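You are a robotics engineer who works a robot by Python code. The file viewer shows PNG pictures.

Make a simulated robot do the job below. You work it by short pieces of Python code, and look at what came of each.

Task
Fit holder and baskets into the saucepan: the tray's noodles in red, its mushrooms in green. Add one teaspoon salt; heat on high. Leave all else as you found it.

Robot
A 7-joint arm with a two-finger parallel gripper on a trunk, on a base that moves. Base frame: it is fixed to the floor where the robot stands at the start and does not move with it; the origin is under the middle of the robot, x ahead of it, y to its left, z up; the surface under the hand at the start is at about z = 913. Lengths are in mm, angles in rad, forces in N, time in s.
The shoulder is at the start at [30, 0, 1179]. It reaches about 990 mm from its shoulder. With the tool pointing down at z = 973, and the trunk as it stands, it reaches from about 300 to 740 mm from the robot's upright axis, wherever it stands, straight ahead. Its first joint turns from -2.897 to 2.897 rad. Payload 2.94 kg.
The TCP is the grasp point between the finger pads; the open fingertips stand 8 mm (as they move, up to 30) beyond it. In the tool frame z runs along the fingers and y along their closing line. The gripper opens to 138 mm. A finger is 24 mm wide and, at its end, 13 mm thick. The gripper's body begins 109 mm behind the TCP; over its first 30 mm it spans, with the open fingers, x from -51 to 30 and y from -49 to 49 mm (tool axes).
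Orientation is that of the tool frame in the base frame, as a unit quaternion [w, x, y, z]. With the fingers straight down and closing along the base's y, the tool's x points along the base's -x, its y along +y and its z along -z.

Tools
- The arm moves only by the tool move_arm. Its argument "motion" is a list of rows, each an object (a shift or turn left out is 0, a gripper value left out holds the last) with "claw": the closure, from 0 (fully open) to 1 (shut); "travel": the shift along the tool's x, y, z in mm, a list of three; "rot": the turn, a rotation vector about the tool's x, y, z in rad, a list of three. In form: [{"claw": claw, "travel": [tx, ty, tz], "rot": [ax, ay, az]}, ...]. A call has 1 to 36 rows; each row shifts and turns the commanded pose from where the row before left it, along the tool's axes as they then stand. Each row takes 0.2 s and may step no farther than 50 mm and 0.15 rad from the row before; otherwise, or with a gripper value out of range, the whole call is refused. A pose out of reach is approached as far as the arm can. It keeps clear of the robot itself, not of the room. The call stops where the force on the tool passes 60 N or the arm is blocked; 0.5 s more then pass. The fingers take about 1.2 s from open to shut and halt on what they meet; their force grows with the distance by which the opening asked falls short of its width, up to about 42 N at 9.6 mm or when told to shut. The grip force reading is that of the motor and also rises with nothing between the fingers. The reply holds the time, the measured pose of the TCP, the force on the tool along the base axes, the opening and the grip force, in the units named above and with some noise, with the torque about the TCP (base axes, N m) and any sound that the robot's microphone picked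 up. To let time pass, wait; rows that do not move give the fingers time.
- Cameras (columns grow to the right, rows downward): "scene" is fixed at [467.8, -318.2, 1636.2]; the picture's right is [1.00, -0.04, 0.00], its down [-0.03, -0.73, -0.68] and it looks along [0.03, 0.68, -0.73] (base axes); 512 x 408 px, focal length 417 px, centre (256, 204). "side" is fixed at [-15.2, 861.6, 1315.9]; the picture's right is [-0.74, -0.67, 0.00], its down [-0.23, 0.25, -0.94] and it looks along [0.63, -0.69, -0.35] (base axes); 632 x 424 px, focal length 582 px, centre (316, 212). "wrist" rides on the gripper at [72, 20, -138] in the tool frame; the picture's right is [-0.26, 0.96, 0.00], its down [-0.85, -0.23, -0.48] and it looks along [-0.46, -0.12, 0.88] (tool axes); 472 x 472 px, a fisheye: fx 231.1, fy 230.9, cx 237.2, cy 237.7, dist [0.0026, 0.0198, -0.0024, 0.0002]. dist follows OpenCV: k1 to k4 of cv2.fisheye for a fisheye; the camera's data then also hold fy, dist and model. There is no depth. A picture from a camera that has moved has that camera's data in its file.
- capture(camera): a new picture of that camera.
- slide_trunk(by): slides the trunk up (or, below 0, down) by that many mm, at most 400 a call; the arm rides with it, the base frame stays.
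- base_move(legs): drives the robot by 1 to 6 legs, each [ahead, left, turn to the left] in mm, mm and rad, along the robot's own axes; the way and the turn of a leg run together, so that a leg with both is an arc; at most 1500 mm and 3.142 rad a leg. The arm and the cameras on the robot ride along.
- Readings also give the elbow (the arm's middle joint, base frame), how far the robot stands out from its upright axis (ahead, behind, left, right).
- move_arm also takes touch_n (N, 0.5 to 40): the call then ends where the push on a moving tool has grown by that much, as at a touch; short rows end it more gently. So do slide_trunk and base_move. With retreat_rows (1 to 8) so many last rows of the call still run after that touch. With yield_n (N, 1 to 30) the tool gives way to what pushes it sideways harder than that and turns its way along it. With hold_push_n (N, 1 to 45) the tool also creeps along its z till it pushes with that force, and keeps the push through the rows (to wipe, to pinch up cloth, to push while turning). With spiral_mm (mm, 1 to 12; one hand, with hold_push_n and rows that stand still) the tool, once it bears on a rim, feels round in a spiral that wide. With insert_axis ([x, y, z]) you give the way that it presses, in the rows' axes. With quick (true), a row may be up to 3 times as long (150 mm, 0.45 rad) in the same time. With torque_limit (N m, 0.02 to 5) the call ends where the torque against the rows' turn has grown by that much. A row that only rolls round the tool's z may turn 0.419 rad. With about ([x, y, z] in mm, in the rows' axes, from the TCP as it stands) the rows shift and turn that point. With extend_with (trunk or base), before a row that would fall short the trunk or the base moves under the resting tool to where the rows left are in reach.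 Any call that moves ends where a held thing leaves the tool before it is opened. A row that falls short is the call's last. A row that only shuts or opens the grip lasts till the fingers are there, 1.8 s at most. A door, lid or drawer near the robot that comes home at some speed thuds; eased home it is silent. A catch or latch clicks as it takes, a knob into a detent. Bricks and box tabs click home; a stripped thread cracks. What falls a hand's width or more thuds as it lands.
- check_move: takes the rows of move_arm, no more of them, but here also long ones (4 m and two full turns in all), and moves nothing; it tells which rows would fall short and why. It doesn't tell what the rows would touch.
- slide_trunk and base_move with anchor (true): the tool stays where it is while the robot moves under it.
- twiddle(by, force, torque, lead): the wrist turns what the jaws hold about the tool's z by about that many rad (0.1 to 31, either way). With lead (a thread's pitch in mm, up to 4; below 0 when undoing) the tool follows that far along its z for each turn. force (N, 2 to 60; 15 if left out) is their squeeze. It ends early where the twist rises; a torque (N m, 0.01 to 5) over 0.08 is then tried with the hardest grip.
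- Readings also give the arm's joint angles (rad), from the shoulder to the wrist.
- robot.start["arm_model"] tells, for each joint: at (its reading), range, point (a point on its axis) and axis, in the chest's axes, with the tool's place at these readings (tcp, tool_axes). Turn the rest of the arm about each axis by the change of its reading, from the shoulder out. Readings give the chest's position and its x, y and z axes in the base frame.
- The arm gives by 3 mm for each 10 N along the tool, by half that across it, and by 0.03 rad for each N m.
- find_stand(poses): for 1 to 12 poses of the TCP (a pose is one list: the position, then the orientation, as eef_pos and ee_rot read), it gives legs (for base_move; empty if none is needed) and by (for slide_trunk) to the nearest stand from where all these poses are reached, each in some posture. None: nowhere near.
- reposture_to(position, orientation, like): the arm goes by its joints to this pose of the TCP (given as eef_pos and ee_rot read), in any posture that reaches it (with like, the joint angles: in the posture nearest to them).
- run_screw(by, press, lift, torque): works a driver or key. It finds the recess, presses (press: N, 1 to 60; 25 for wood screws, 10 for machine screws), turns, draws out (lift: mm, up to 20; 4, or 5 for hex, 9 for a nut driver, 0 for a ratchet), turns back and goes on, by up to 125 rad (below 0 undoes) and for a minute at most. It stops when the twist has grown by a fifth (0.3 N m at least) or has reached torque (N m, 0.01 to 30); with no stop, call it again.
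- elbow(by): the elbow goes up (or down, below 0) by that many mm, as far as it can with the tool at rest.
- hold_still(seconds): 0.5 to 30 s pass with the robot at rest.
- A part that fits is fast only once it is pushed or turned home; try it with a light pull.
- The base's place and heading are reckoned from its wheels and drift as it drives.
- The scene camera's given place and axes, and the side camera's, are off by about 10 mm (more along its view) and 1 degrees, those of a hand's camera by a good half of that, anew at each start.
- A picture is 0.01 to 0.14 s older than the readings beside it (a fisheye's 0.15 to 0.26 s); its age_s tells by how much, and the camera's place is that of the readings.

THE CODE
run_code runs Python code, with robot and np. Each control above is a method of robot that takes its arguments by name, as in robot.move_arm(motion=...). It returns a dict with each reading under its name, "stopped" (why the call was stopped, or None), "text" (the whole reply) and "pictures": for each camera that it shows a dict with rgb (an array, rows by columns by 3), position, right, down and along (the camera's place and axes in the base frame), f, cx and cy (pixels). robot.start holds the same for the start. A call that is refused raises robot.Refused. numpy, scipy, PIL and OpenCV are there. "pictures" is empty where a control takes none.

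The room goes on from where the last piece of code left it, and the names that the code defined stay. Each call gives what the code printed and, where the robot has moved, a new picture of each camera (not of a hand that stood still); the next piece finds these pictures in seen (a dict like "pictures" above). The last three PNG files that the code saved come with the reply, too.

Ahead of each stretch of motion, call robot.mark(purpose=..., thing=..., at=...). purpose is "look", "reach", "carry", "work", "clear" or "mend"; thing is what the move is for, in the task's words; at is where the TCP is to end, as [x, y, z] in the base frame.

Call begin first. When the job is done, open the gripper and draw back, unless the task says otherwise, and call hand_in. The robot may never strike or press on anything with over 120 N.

Request:
begin()

```text
The code runs in /workdir/runs/start0.
clock: 0.0
eef_pos: [168.4, 397.6, 1138.8]
ee_rot: [0.0, 0.0, 1.0, 0.0]
force: [0.4, 0.5, -0.8]
moment: [0.01, 0.02, 0.0]
width: 138.2
grasp_force: 0.0
joint angles: [-0.442, 0.241, 0.918, 1.854, -0.209, 1.147, 1.433]
elbow: [114.7, 70.4, 1523.8]
trunk travel left (down, up): [-399.0, 54.0]
robot x, y, heading: [3.0, 0.4, -0.006]
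stands out: [283.0, 283.0, 492.0, 283.0]
chest position: [-0.8, -0.9, 1178.8]
chest axes: [[1.0, 0.0, 0.0], [0.0, 1.0, 0.0], [0.0, 0.0, 1.0]]
at 0 s; pictures: scene, wrist, side
```

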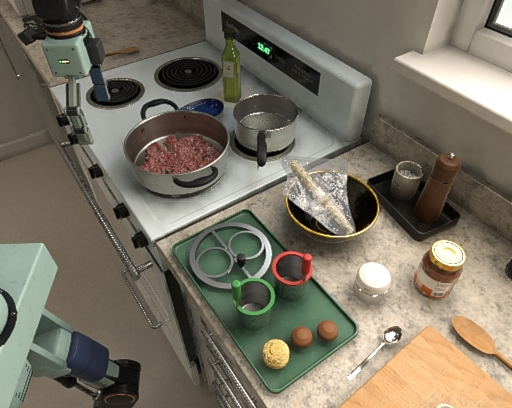

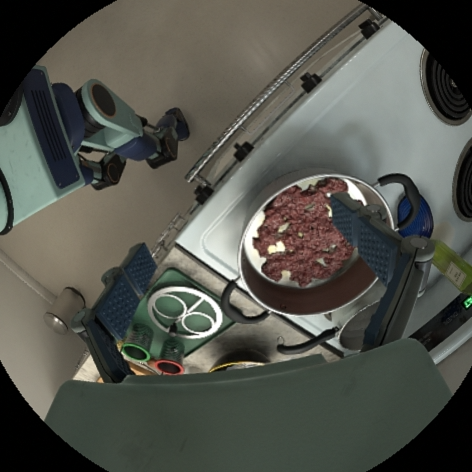

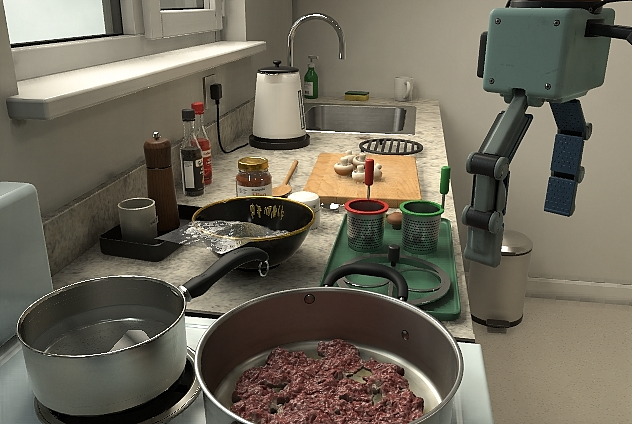

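```python
import numpy as np, cv2
from PIL import Image
s=robot.start
for k,v in s.items():
    if k!='pictures': print(k, v)
for c,p in s['pictures'].items():
    print(c,{k:(v if k!='rgb' else v.shape) for k,v in p.items()})
def up(p,name,box=None,sc=3):
    im=Image.fromarray(p['rgb'] if isinstance(p,dict) else p)
    if box: im=im.crop(box)
    im=im.resize((int(im.width*sc),int(im.height*sc)),Image.BICUBIC); im.save(name)
up(s['pictures']['scene'],'a.png');up(s['pictures']['side'],'b.png',sc=2.5);up(s['pictures']['wrist'],'c.png')
```

```text
stopped None
text clock: 0.0
eef_pos: [168.4, 397.6, 1138.8]
ee_rot: [0.0, 0.0, 1.0, 0.0]
force: [0.4, 0.5, -0.8]
moment: [0.01, 0.02, 0.0]
width: 138.2
grasp_force: 0.0
joint angles: [-0.442, 0.241, 0.918, 1.854, -0.209, 1.147, 1.433]
elbow: [114.7, 70.4, 1523.8]
trunk travel left (down, up): [-399.0, 54.0]
robot x, y, heading: [3.0, 0.4, -0.006]
stands out: [283.0, 283.0, 492.0, 283.0]
chest position: [-0.8, -0.9, 1178.8]
chest axes: [[1.0, 0.0, 0.0], [0.0, 1.0, 0.0], [0.0, 0.0, 1.0]]
clock 0.0
eef_pos [168.4, 397.6, 1138.8]
ee_rot [0.0, 0.0, 1.0, 0.0]
force [0.4, 0.5, -0.8]
moment [0.01, 0.02, 0.0]
width 138.2
grasp_force 0.0
joint angles [-0.442, 0.241, 0.918, 1.854, -0.209, 1.147, 1.433]
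elbow [114.7, 70.4, 1523.8]
trunk travel left (down, up) [-399.0, 54.0]
robot x, y, heading [3.0, 0.4, -0.006]
stands out [283.0, 283.0, 492.0, 283.0]
chest position [-0.8, -0.9, 1178.8]
chest axes [[1.0, 0.0, 0.0], [0.0, 1.0, 0.0], [0.0, 0.0, 1.0]]
arm_model {'at': [-0.44139, 0.24173, 0.91804, 1.85389, -0.21014, 1.1472, 1.43274], 'range': [[-2.86234, 2.86234], [-1.46608, 2.05949], [-2.56563, 2.56563], [0.03491, 2.56563], [-2.86234, 2.86234], [-2.00713, 2.00713], [-3.00197, 3.00197]], 'point': [[30.0, 0.0, -140.0], [30.0, 0.0, 0.0], [53.4, 11.1, 104.9], [114.5, 70.0, 344.6], [137.6, 183.8, 329.0], [167.5, 398.7, 231.3], [167.5, 398.7, 161.3]], 'axis': [[0.0, 0.0, -1.0], [-0.4273, 0.9041, 0.0], [0.2164, 0.1023, 0.9709], [-0.9569, 0.2197, 0.1901], [0.1257, 0.903, -0.4108], [-0.9905, 0.1378, -0.0001], [0.0001, 0.0003, -1.0]], 'slides': [False, False, False, False, False, False, False], 'tcp': [167.5, 398.8, -40.7], 'tool_axes': [[-1.0, 0.0001, -0.0001], [0.0001, 1.0, 0.0003], [0.0001, 0.0003, -1.0]]}
scene {'position': array([ 467.8, -318.2, 1636.2]), 'right': array([ 0.9993, -0.0376,  0.    ]), 'down': array([-0.0275, -0.7306, -0.6822]), 'along': array([ 0.0257,  0.6818, -0.7311]), 'f': 416.9, 'cx': 256.0, 'cy': 204.0, 'age_s': 0.097, 'rgb': (408, 512, 3)}
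wrist {'position': array([  95. ,  417.4, 1276.6]), 'right': array([2.623e-01, 9.650e-01, 2.000e-04]), 'down': array([ 0.8485, -0.2308,  0.4762]), 'along': array([ 0.4596, -0.1248, -0.8794]), 'f': 231.1, 'cx': 237.2, 'cy': 237.7, 'fy': 230.9, 'dist': array([ 0.0026,  0.0198, -0.0024,  0.0002]), 'model': 'fisheye', 'age_s': 0.211, 'rgb': (472, 472, 3)}
side {'position': array([ -15.2,  861.6, 1315.9]), 'right': array([-0.7382, -0.6746,  0.    ]), 'down': array([-0.2328,  0.2548, -0.9386]), 'along': array([ 0.6331, -0.6929, -0.3451]), 'f': 582.5, 'cx': 316.0, 'cy': 212.0, 'age_s': 0.096, 'rgb': (424, 632, 3)}
at 0 s; pictures: a.png, b.png, c.png
```

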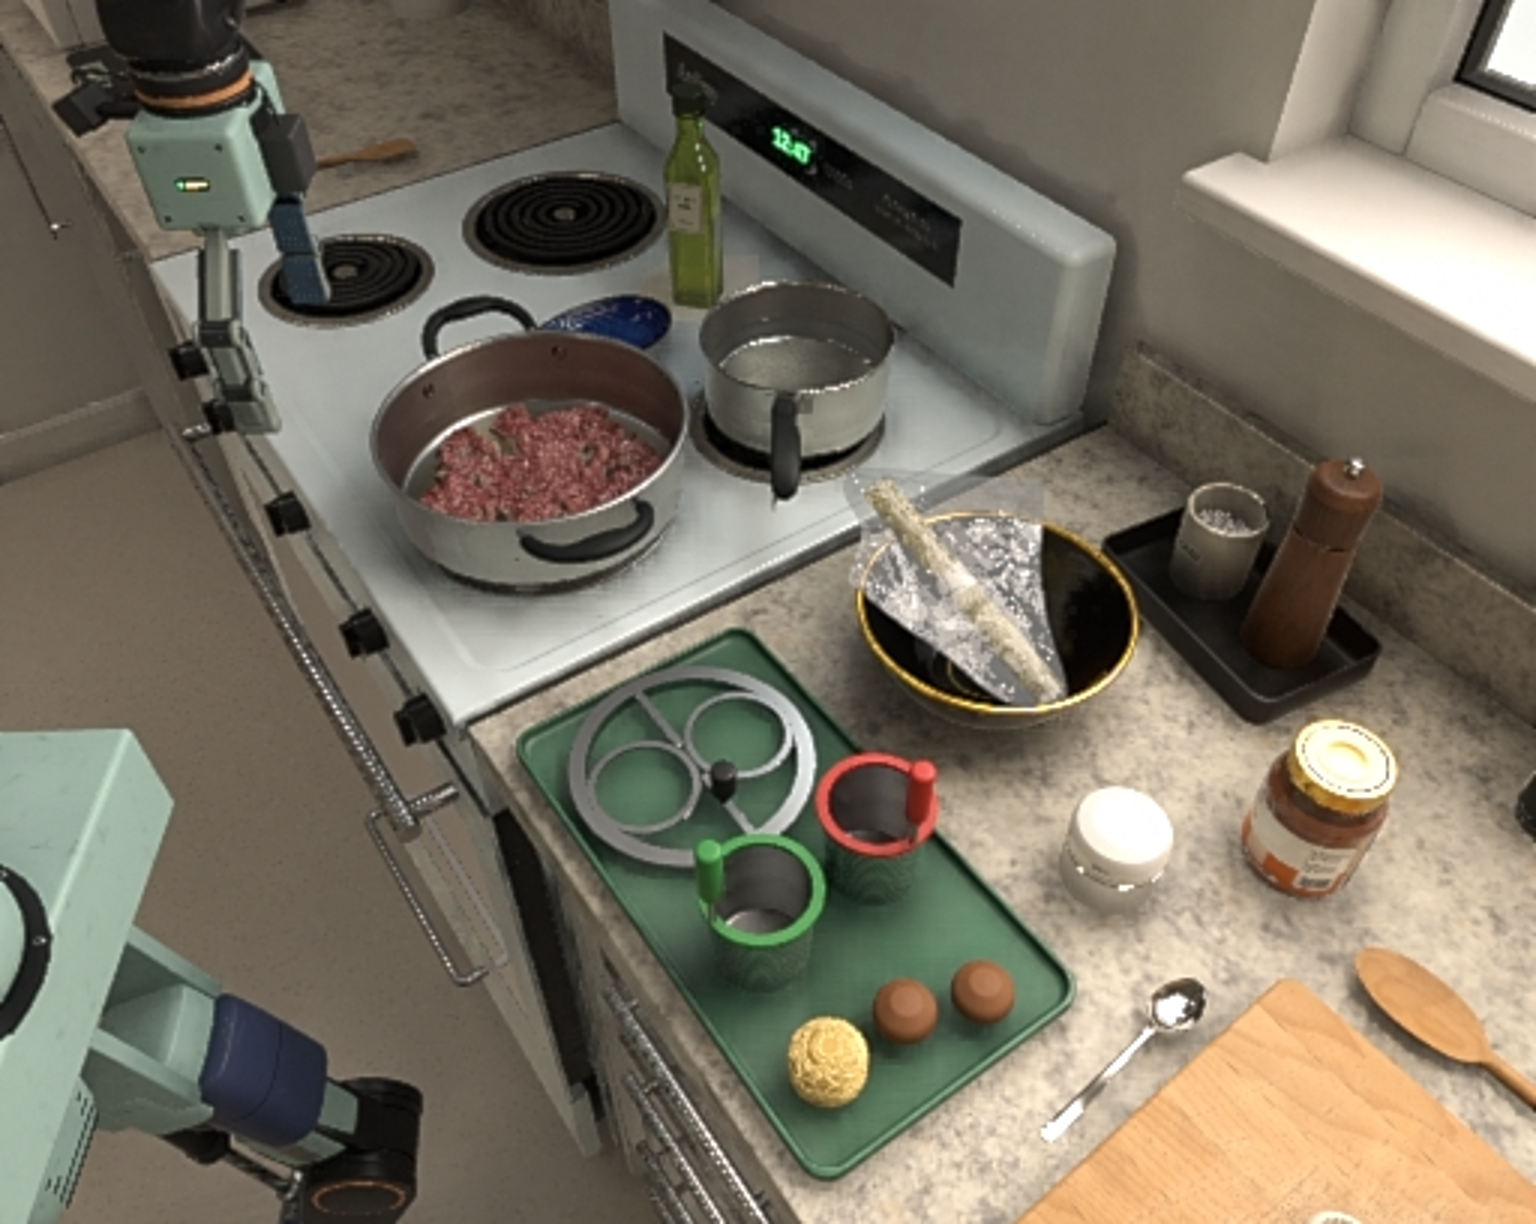

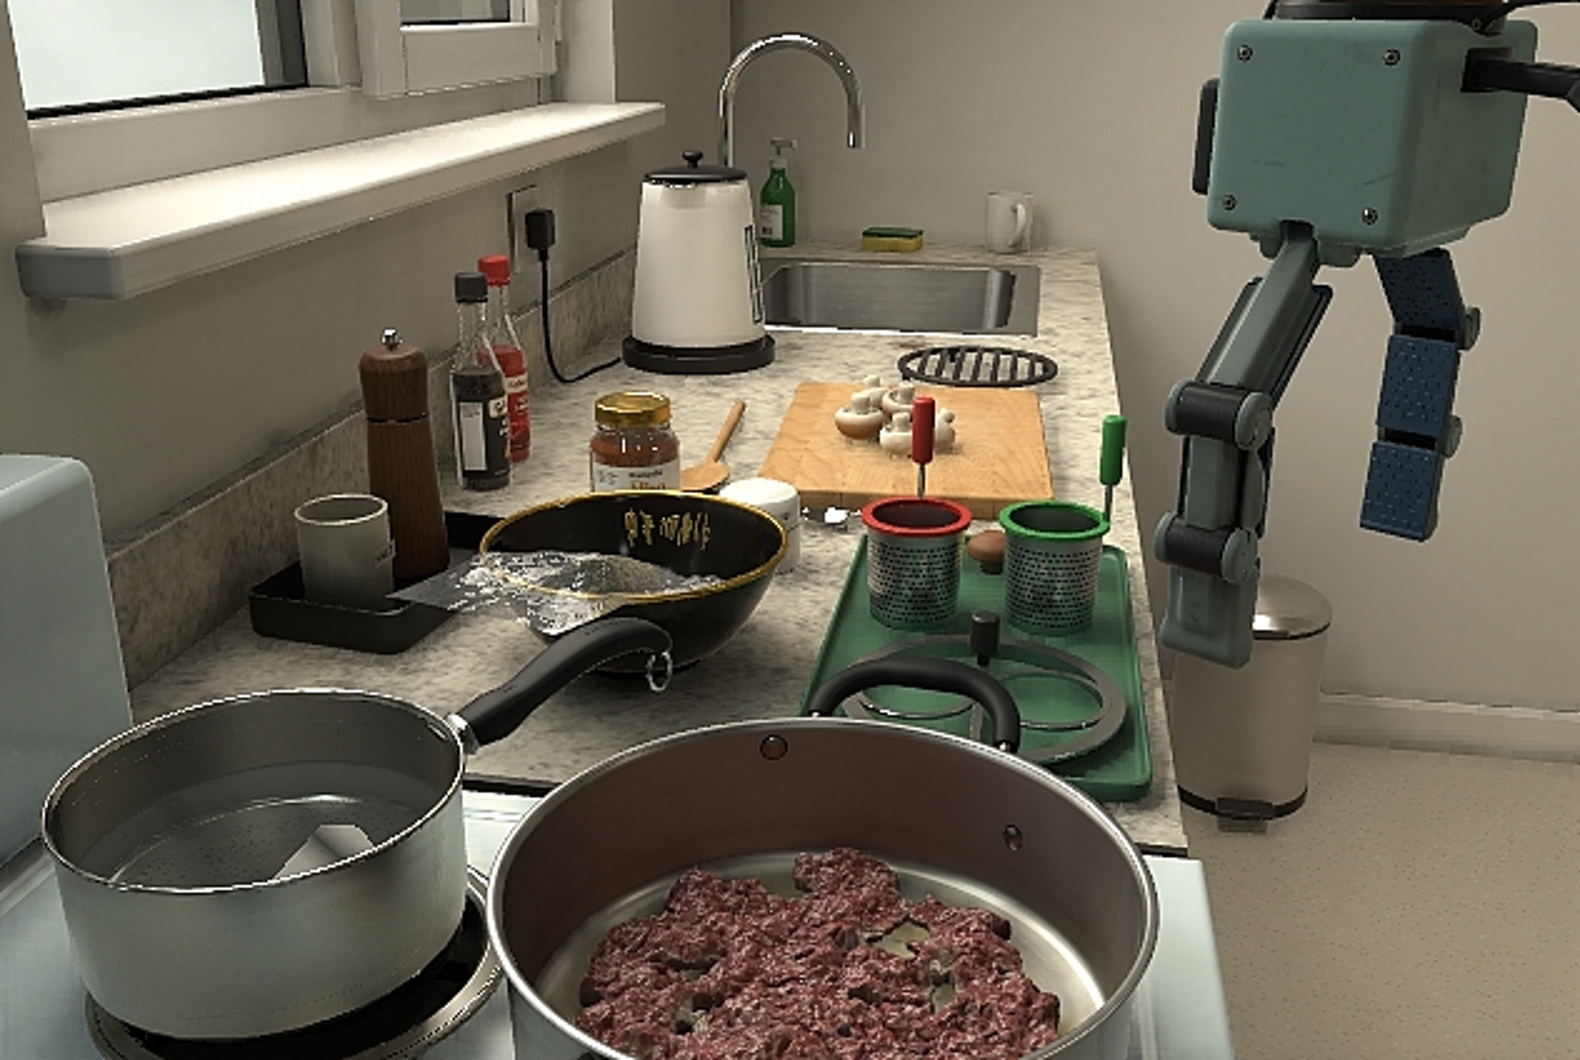

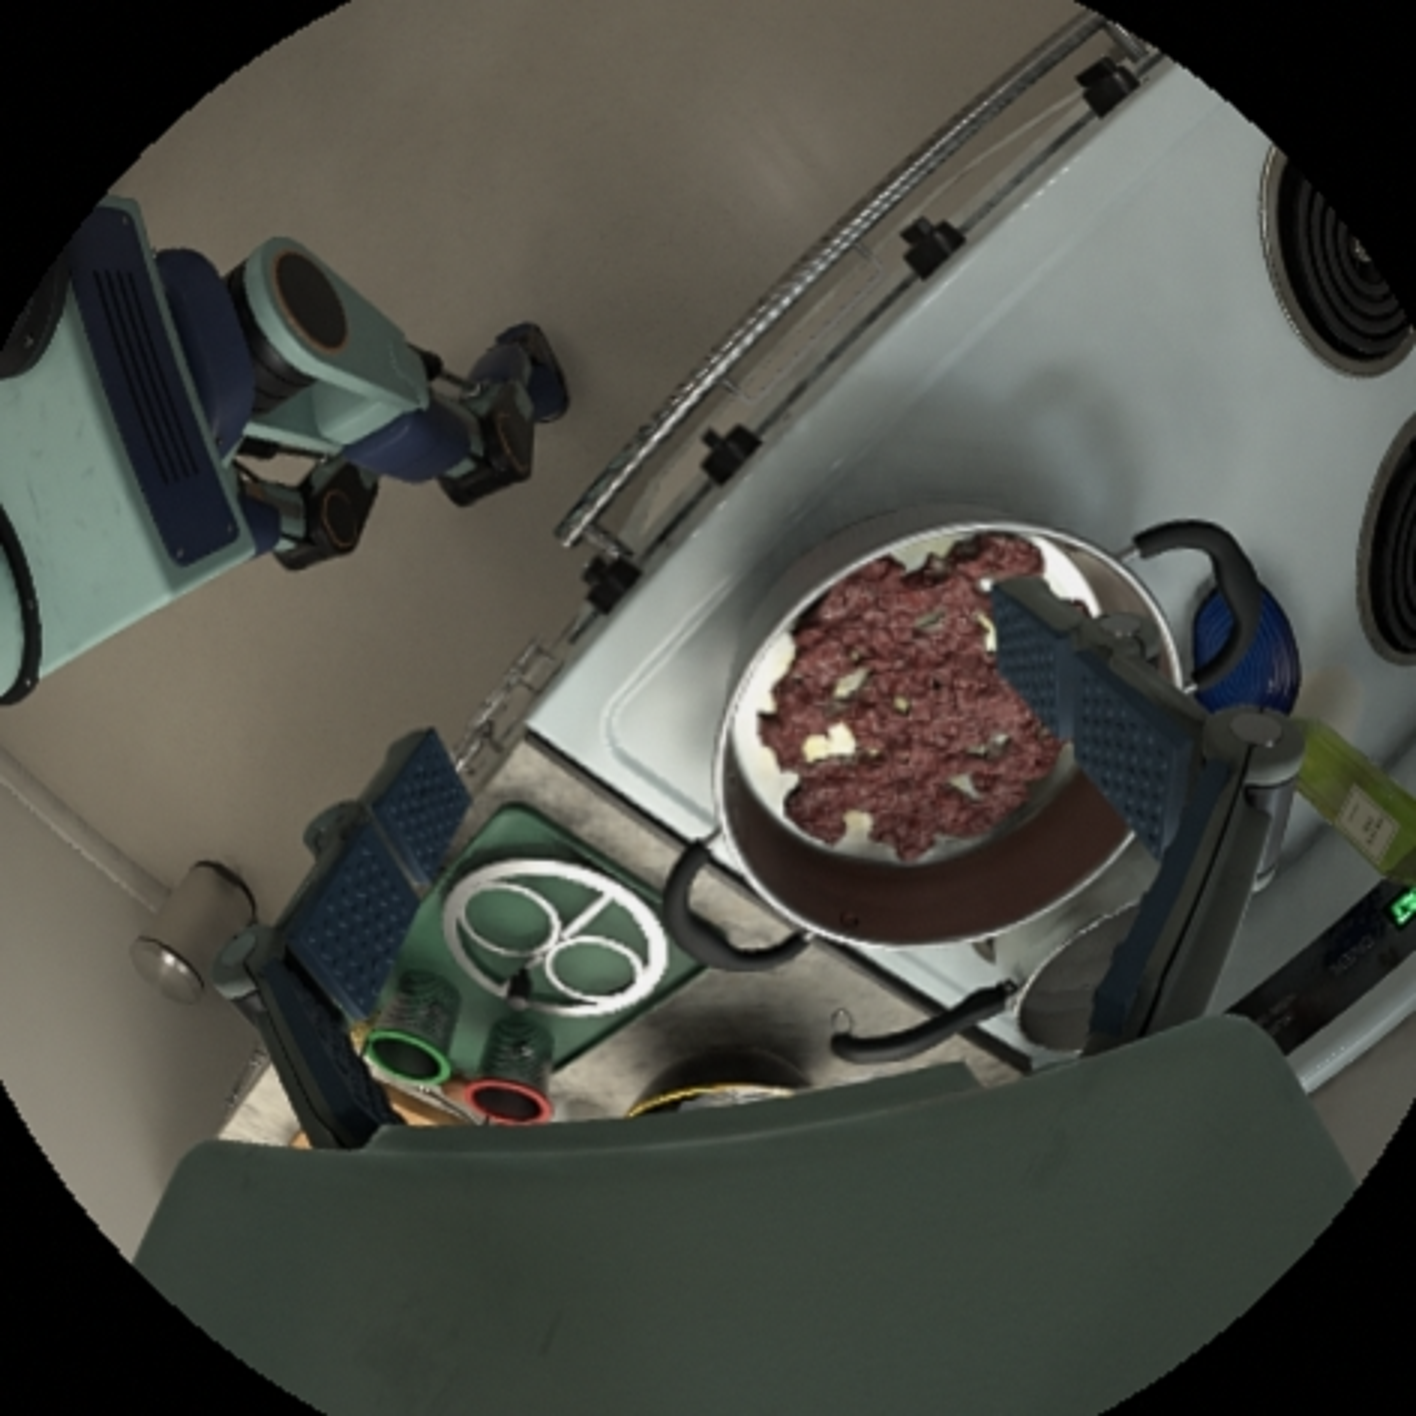

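```python
import time
from scipy.spatial.transform import Rotation as Rot
def avgcap(cam,n=8):
    L=[]
    for i in range(n):
        r=robot.capture(camera=cam); p=r['pictures'][cam]; L.append(p['rgb'].astype(np.float32))
    q=dict(p); q['f32']=np.mean(L,0); q['rgb']=np.clip(q['f32']+.5,0,255).astype(np.uint8); q['std']=np.std(L,0).mean(); q['r']={k:v for k,v in r.items() if k!='pictures'}
    return q
t=time.time()
S0=avgcap('scene');D0=avgcap('side');W0=avgcap('wrist')
print(time.time()-t,S0['std'],D0['std'],W0['std'],W0['r'])
def zoom(p,name,box,sc=8,grid=10,gamma=1.0,pts=None,lines=None):
    a=p['rgb'] if isinstance(p,dict) else p
    x0,y0,x1,y1=box
    a=a[y0:y1,x0:x1]
    if gamma!=1: a=(255*(a/255.)**gamma).astype(np.uint8)
    im=cv2.resize(a,None,fx=sc,fy=sc,interpolation=cv2.INTER_CUBIC).copy()
    # pixel coords convention: continuous, pixel i covers [i,i+1]
    if grid:
        for x in range((x0//grid+1)*grid,x1,grid):
            X=int((x-x0)*sc); cv2.line(im,(X,0),(X,8),(255,255,0),1); cv2.putText(im,str(x),(X-12,20),0,0.4,(255,255,0),1)
            for y in range((y0//grid+1)*grid,y1,grid):
                cv2.circle(im,(X,int((y-y0)*sc)),1,(0,255,255),-1)
        for y in range((y0//grid+1)*grid,y1,grid):
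            Y=int((y-y0)*sc); cv2.line(im,(0,Y),(8,Y),(255,255,0),1); cv2.putText(im,str(y),(10,Y+4),0,0.4,(255,255,0),1)
    if pts is not None:
        for u,v in np.array(pts).reshape(-1,2):
            if np.isfinite(u) and abs(u)<1e4 and abs(v)<1e4: cv2.circle(im,(int(round((u-x0)*sc)),int(round((v-y0)*sc))),2,(255,0,255),-1)
    Image.fromarray(im).save(name)
zoom(S0,'a.png',(165,200,365,400),6)
zoom(S0,'b.png',(340,140,480,390),6)
zoom(S0,'c.png',(215,80,315,180),10)
```

```text
12.570314407348633 0.70969933 0.70016384 2.3972166 {'stopped': None, 'text': 'taken', 'taken': ''}
at 0 s; pictures: a.png, b.png, c.png
```

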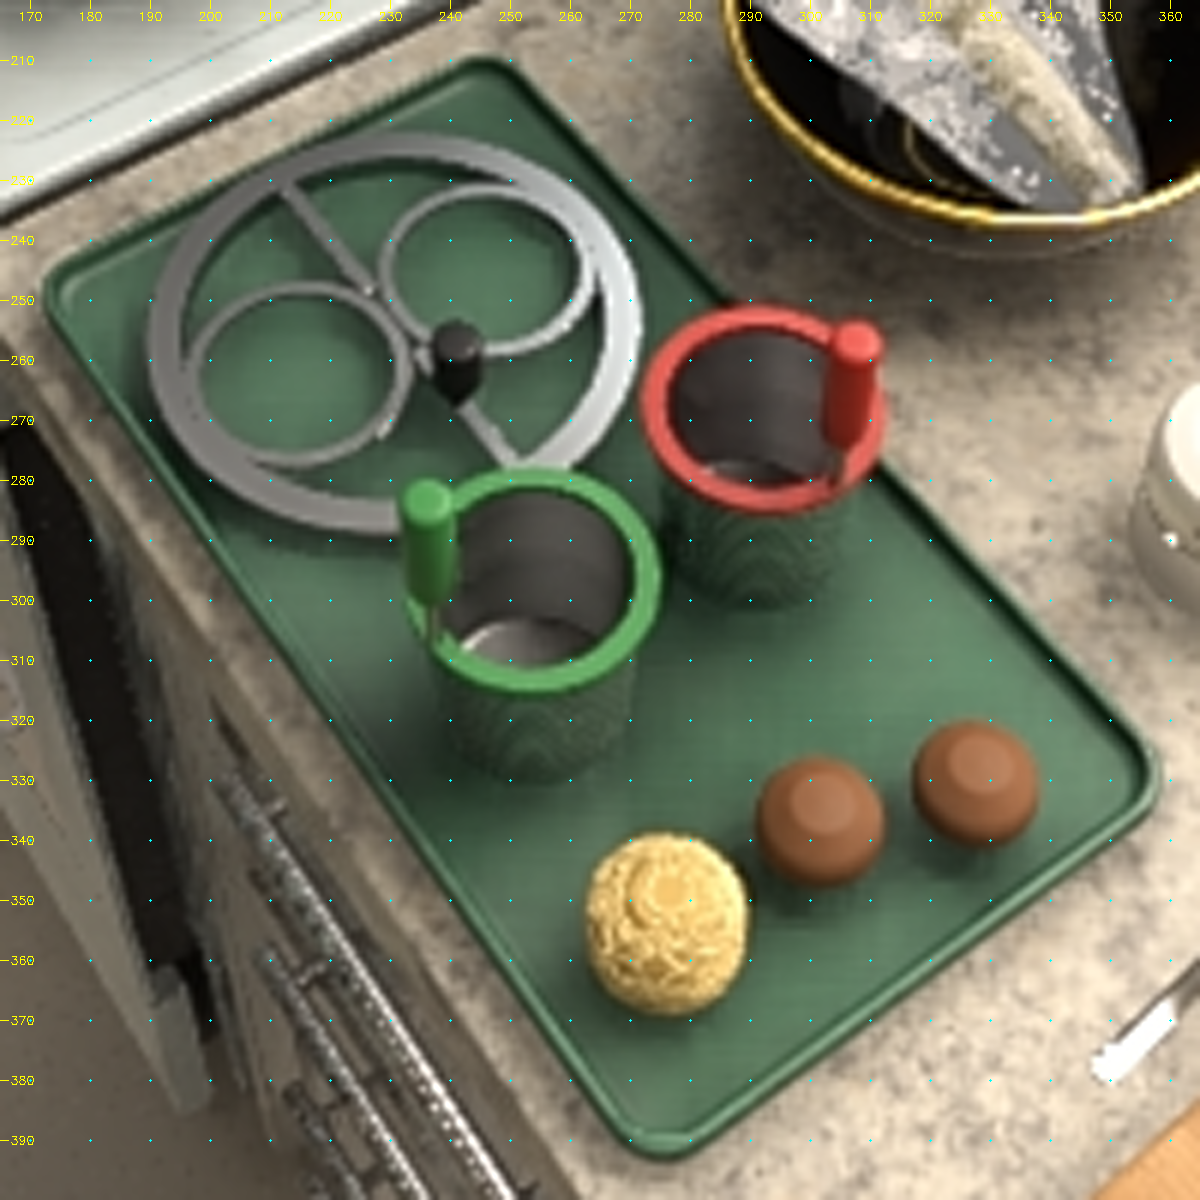

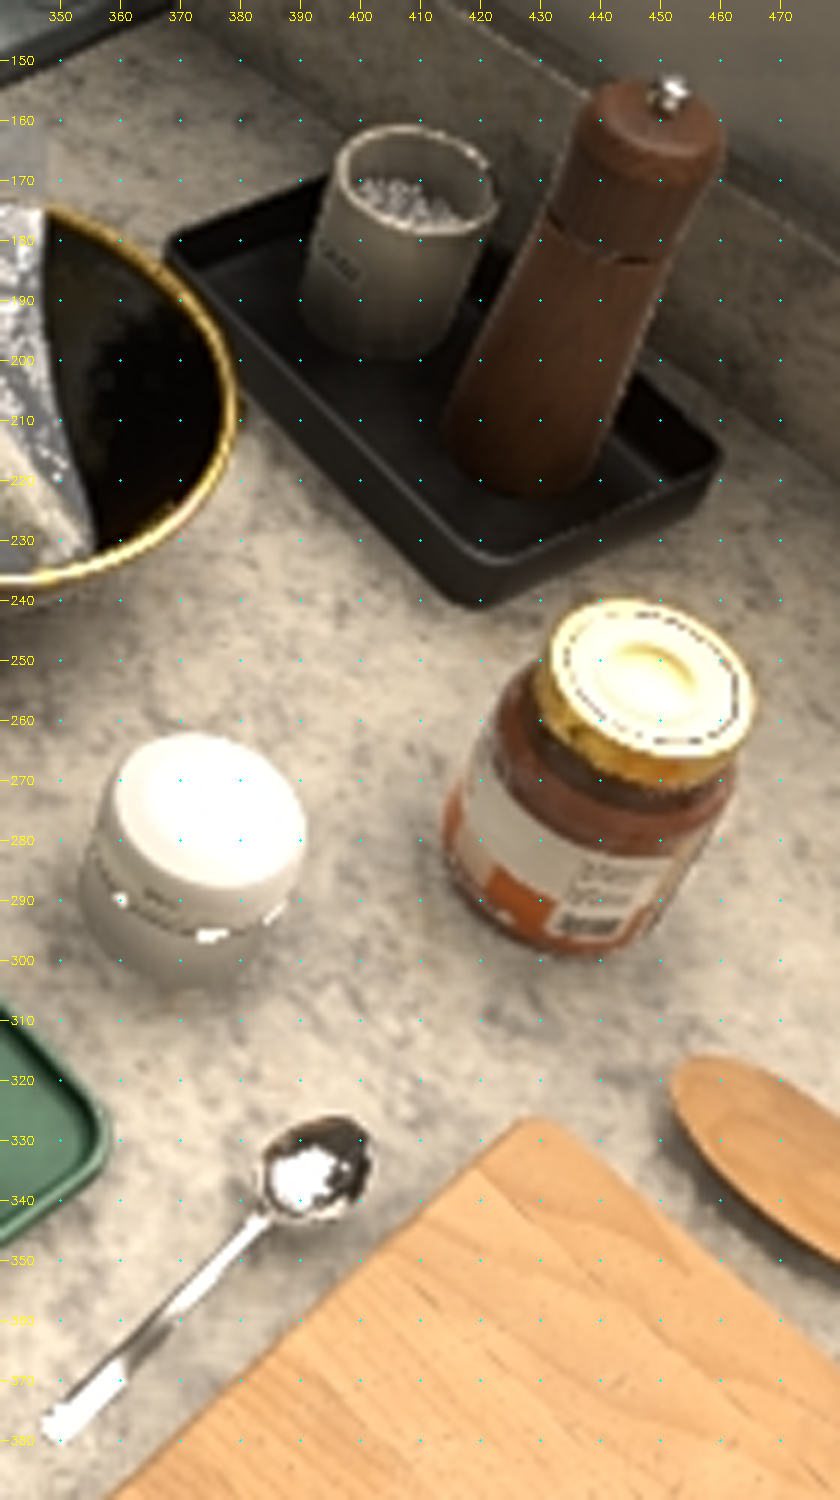

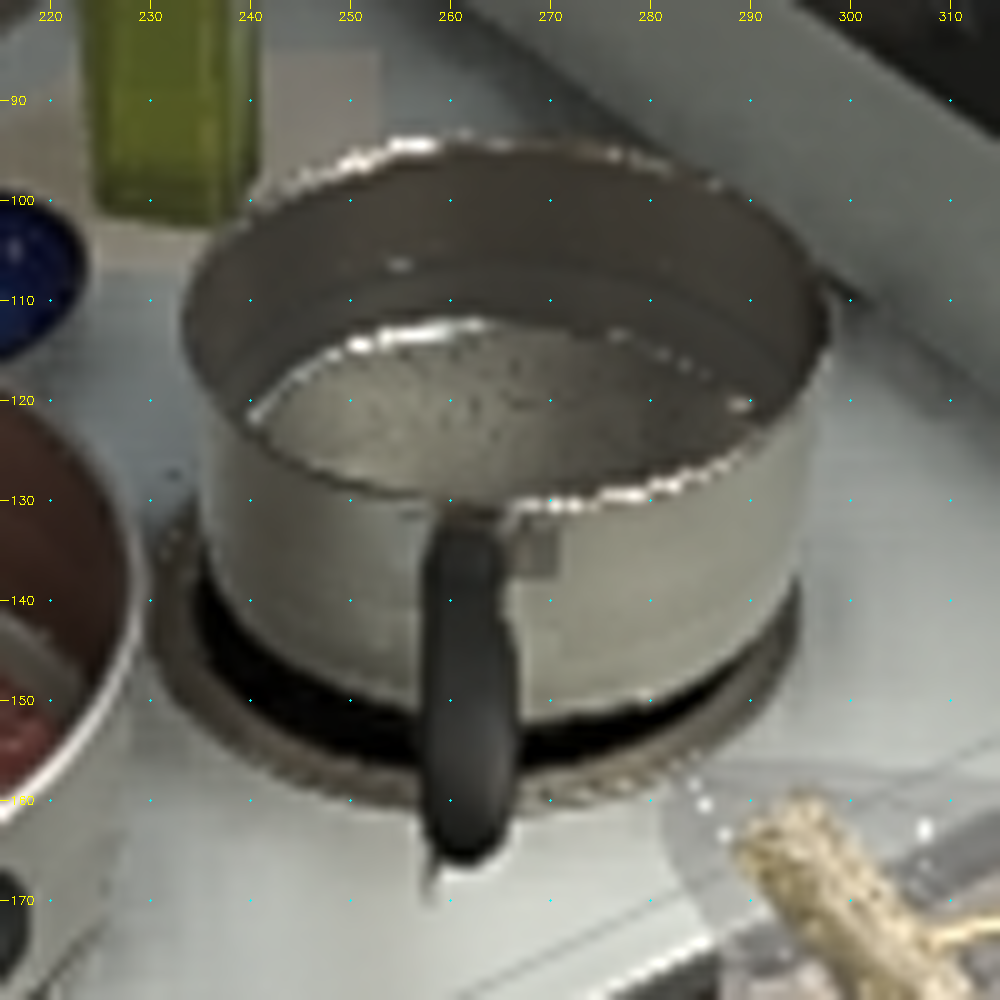

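```python
zoom(D0,'a.png',(280,145,470,335),6)
zoom(D0,'b.png',(90,120,230,270),8,gamma=0.7)
zoom(D0,'c.png',(5,235,285,424),5,gamma=0.8)
```

```text
at 0 s; pictures: a.png, b.png, c.png
```

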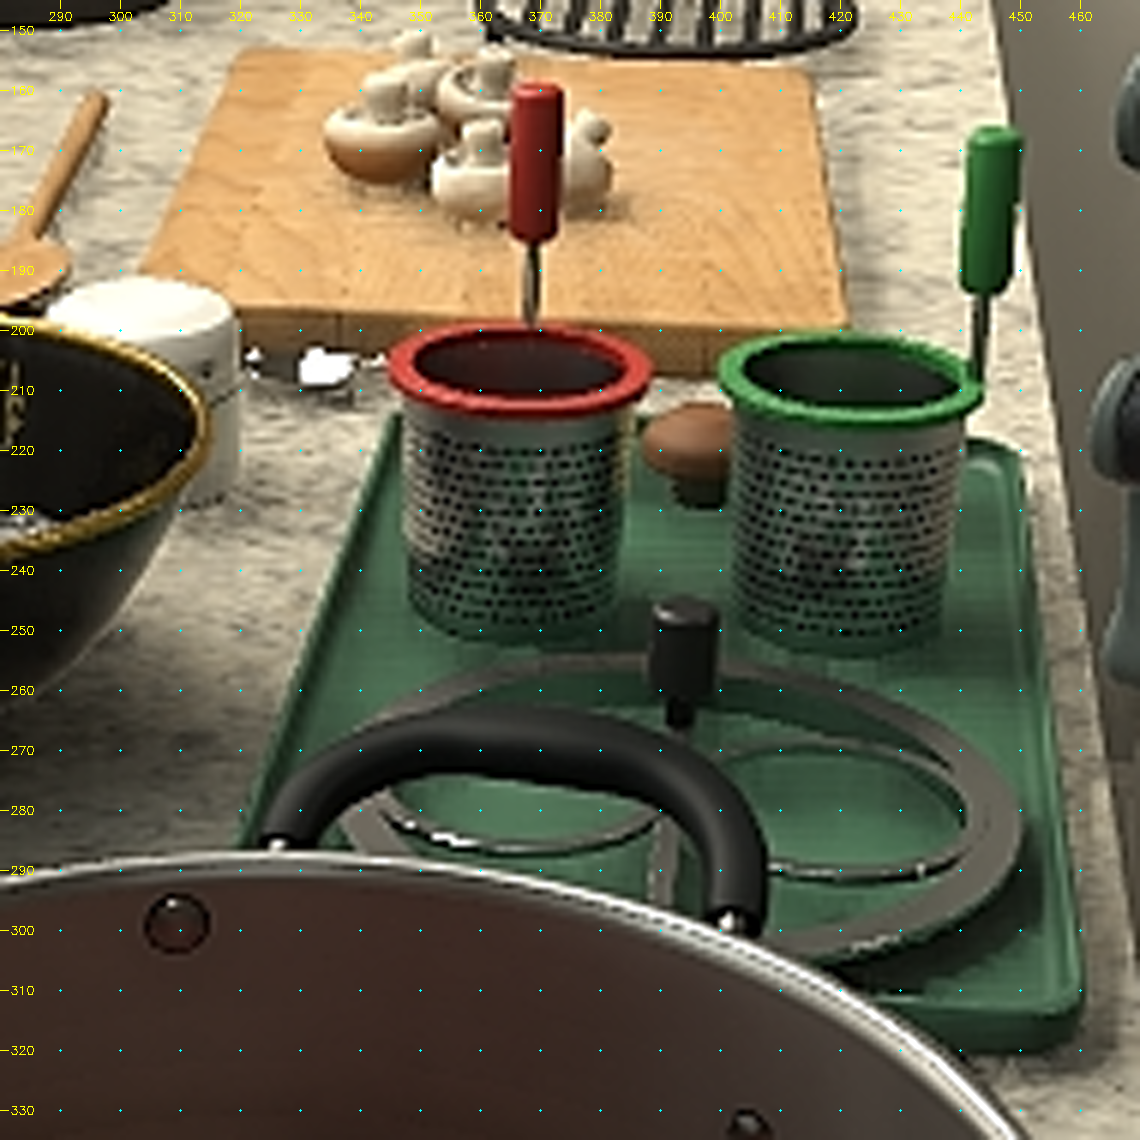

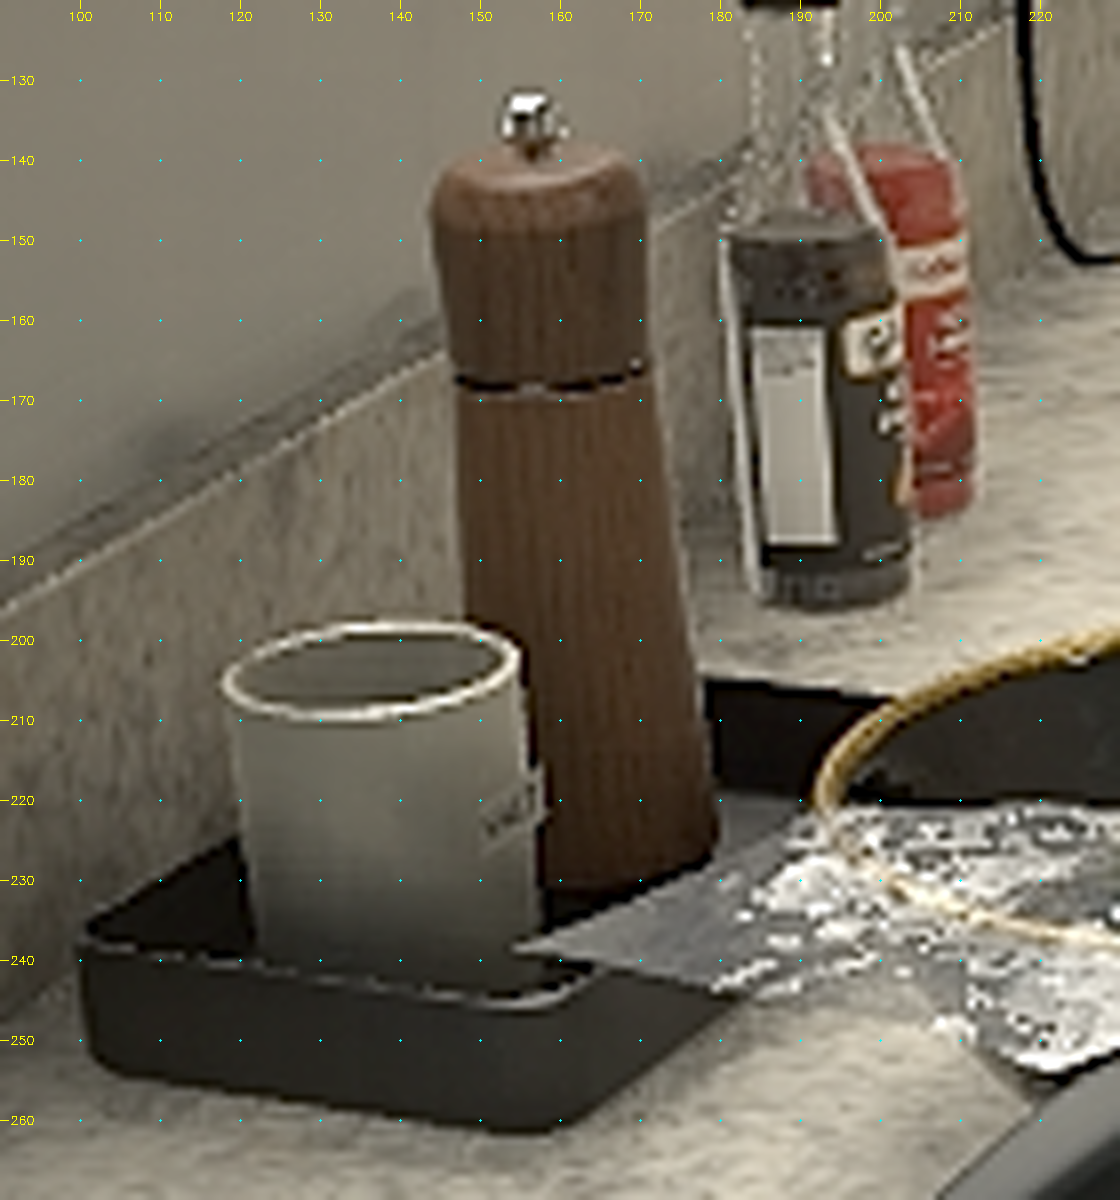

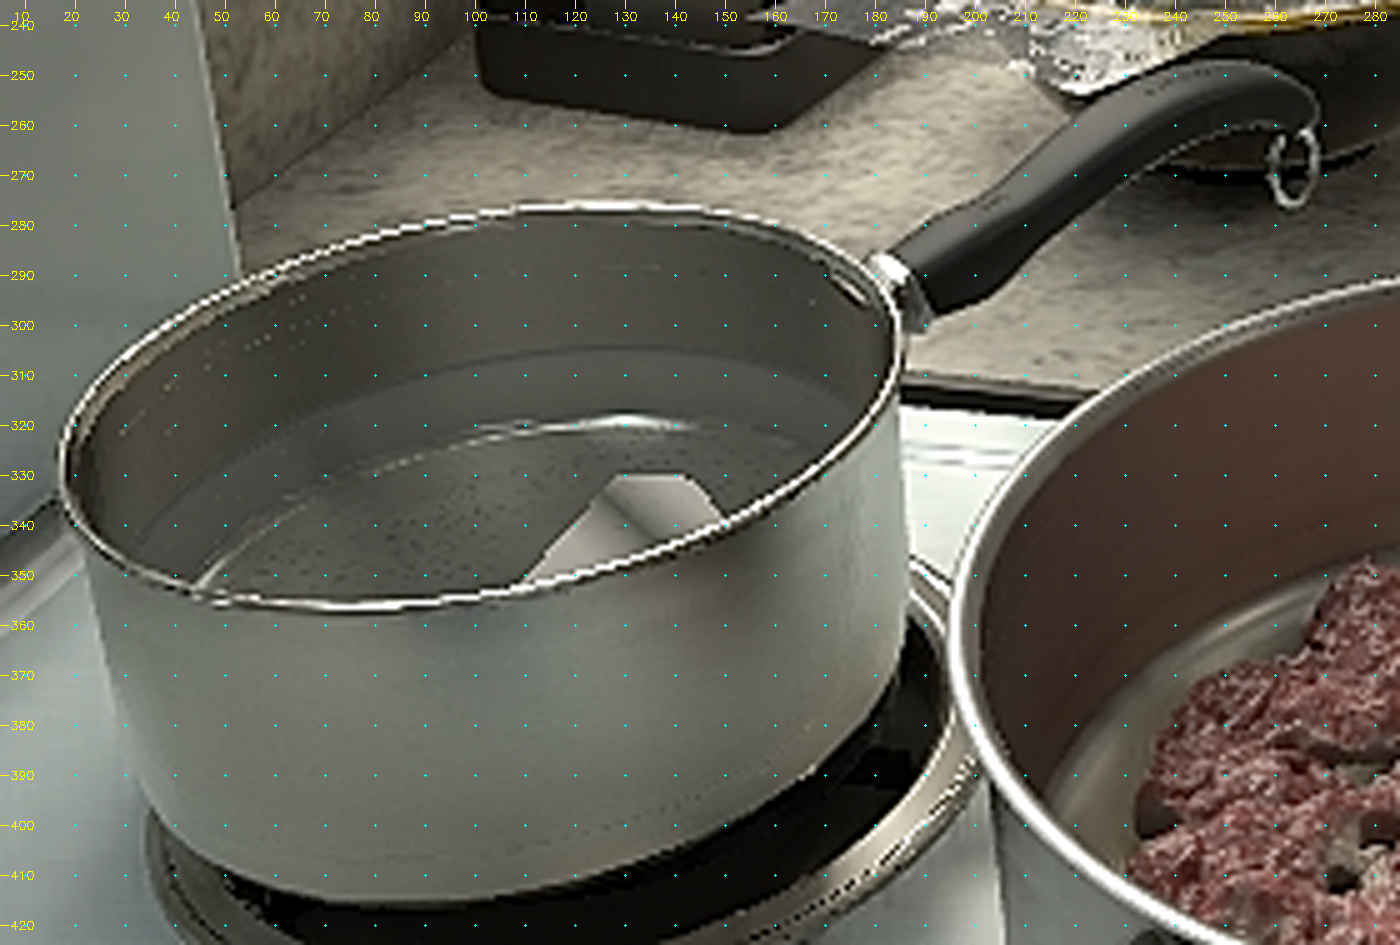

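```python
from scipy.optimize import least_squares
def camR(p): 
    M=np.array([p['right'],p['down'],p['along']],float).T
    U,_,Vt=np.linalg.svd(M); return U@Vt
class Cam:
    def __init__(s,p,R=None,t=None):
        s.R=camR(p) if R is None else R; s.t=np.array(p['position'],float) if t is None else t
        s.fx=p['f']; s.fy=p.get('fy',p['f']); s.cx=p['cx']; s.cy=p['cy']; s.fish=p.get('model')=='fisheye'; s.k=p.get('dist'); s.p=p
        if s.fish: s.cx+=0.5; s.cy+=0.5
    def proj(s,X):
        X=np.asarray(X,float); P=(X-s.t)@s.R
        if not s.fish: return np.stack([s.fx*P[...,0]/P[...,2]+s.cx,s.fy*P[...,1]/P[...,2]+s.cy],-1)
        r=np.hypot(P[...,0],P[...,1])+1e-12; th=np.arctan2(r,P[...,2]); k=s.k
        td=th*(1+k[0]*th**2+k[1]*th**4+k[2]*th**6+k[3]*th**8)
        return np.stack([s.fx*td*P[...,0]/r+s.cx,s.fy*td*P[...,1]/r+s.cy],-1)
    def ray(s,uv):
        uv=np.asarray(uv,float); a=(uv[...,0]-s.cx)/s.fx; b=(uv[...,1]-s.cy)/s.fy
        if not s.fish: d=np.stack([a,b,np.ones_like(a)],-1)
        else:
            td=np.hypot(a,b)+1e-12; th=td.copy(); k=s.k
            for i in range(8):
                th=th-(th*(1+k[0]*th**2+k[1]*th**4+k[2]*th**6+k[3]*th**8)-td)/(1+3*k[0]*th**2+5*k[1]*th**4+7*k[2]*th**6+9*k[3]*th**8)
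            d=np.stack([np.sin(th)*a/td,np.sin(th)*b/td,np.cos(th)],-1)
        d=d/np.linalg.norm(d,axis=-1,keepdims=True); return d@s.R.T
    def onz(s,uv,z):
        d=s.ray(uv); return s.t+d*((z-s.t[2])/d[...,2])[...,None]
def tri(*obs):
    A=np.zeros((3,3));b=np.zeros(3)
    for c,uv in obs:
        d=c.ray(uv); M=np.eye(3)-np.outer(d,d); A+=M; b+=M@c.t
    X=np.linalg.solve(A,b)
    return X,[round(float(np.linalg.norm(np.cross(X-c.t,c.ray(uv)))),1) for c,uv in obs]
np.set_printoptions(precision=2,suppress=True,linewidth=160)
cS,cD,cW=Cam(S0),Cam(D0),Cam(W0)
for n,a,b in [('redtop',(307.8,256.8),(369.5,159.6)),('greentop',(236.2,283.5),(445.6,167)),('knob',(241,256.5),(394.3,246.3)),('mill',(451.8,155.2),(155.8,134.5)),('redc',(292.3,267.7),(366.8,206)),('greenc',(254,296),(421.8,207.6)),('salt',(409.5,170),(136.5,204)),('pan',(265.5,112.5),(101.5,316)),('mush',(301.8,335),(396.5,214))]:
    print(n,tri((cS,a),(cD,b)))
zoom(W0,'a.png',(105,230,265,390),7)
zoom(W0,'b.png',(165,0,400,225),5,gamma=.7)
zoom(S0,'c.png',(10,10,180,270),5,gamma=.7)
```

```text
redtop (array([ 568.38,   92.12, 1058.97]), [3.2, 3.2])
greentop (array([ 447.74,   45.73, 1058.31]), [2.2, 2.2])
knob (array([454.36, 171.86, 956.75]), [2.4, 2.4])
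mill (array([ 881.02,  304.48, 1091.36]), [3.4, 3.4])
redc (array([549.52, 120.29, 986.87]), [3.0, 3.0])
greenc (array([476.42,  64.1 , 986.31]), [2.6, 2.6])
salt (array([845.24, 376.97, 987.61]), [2.8, 2.8])
pan (array([527.79, 610.91, 993.8 ]), [0.3, 0.3])
mush (array([560.26,  11.53, 938.95]), [1.2, 1.2])
at 0 s; pictures: a.png, b.png, c.png
```

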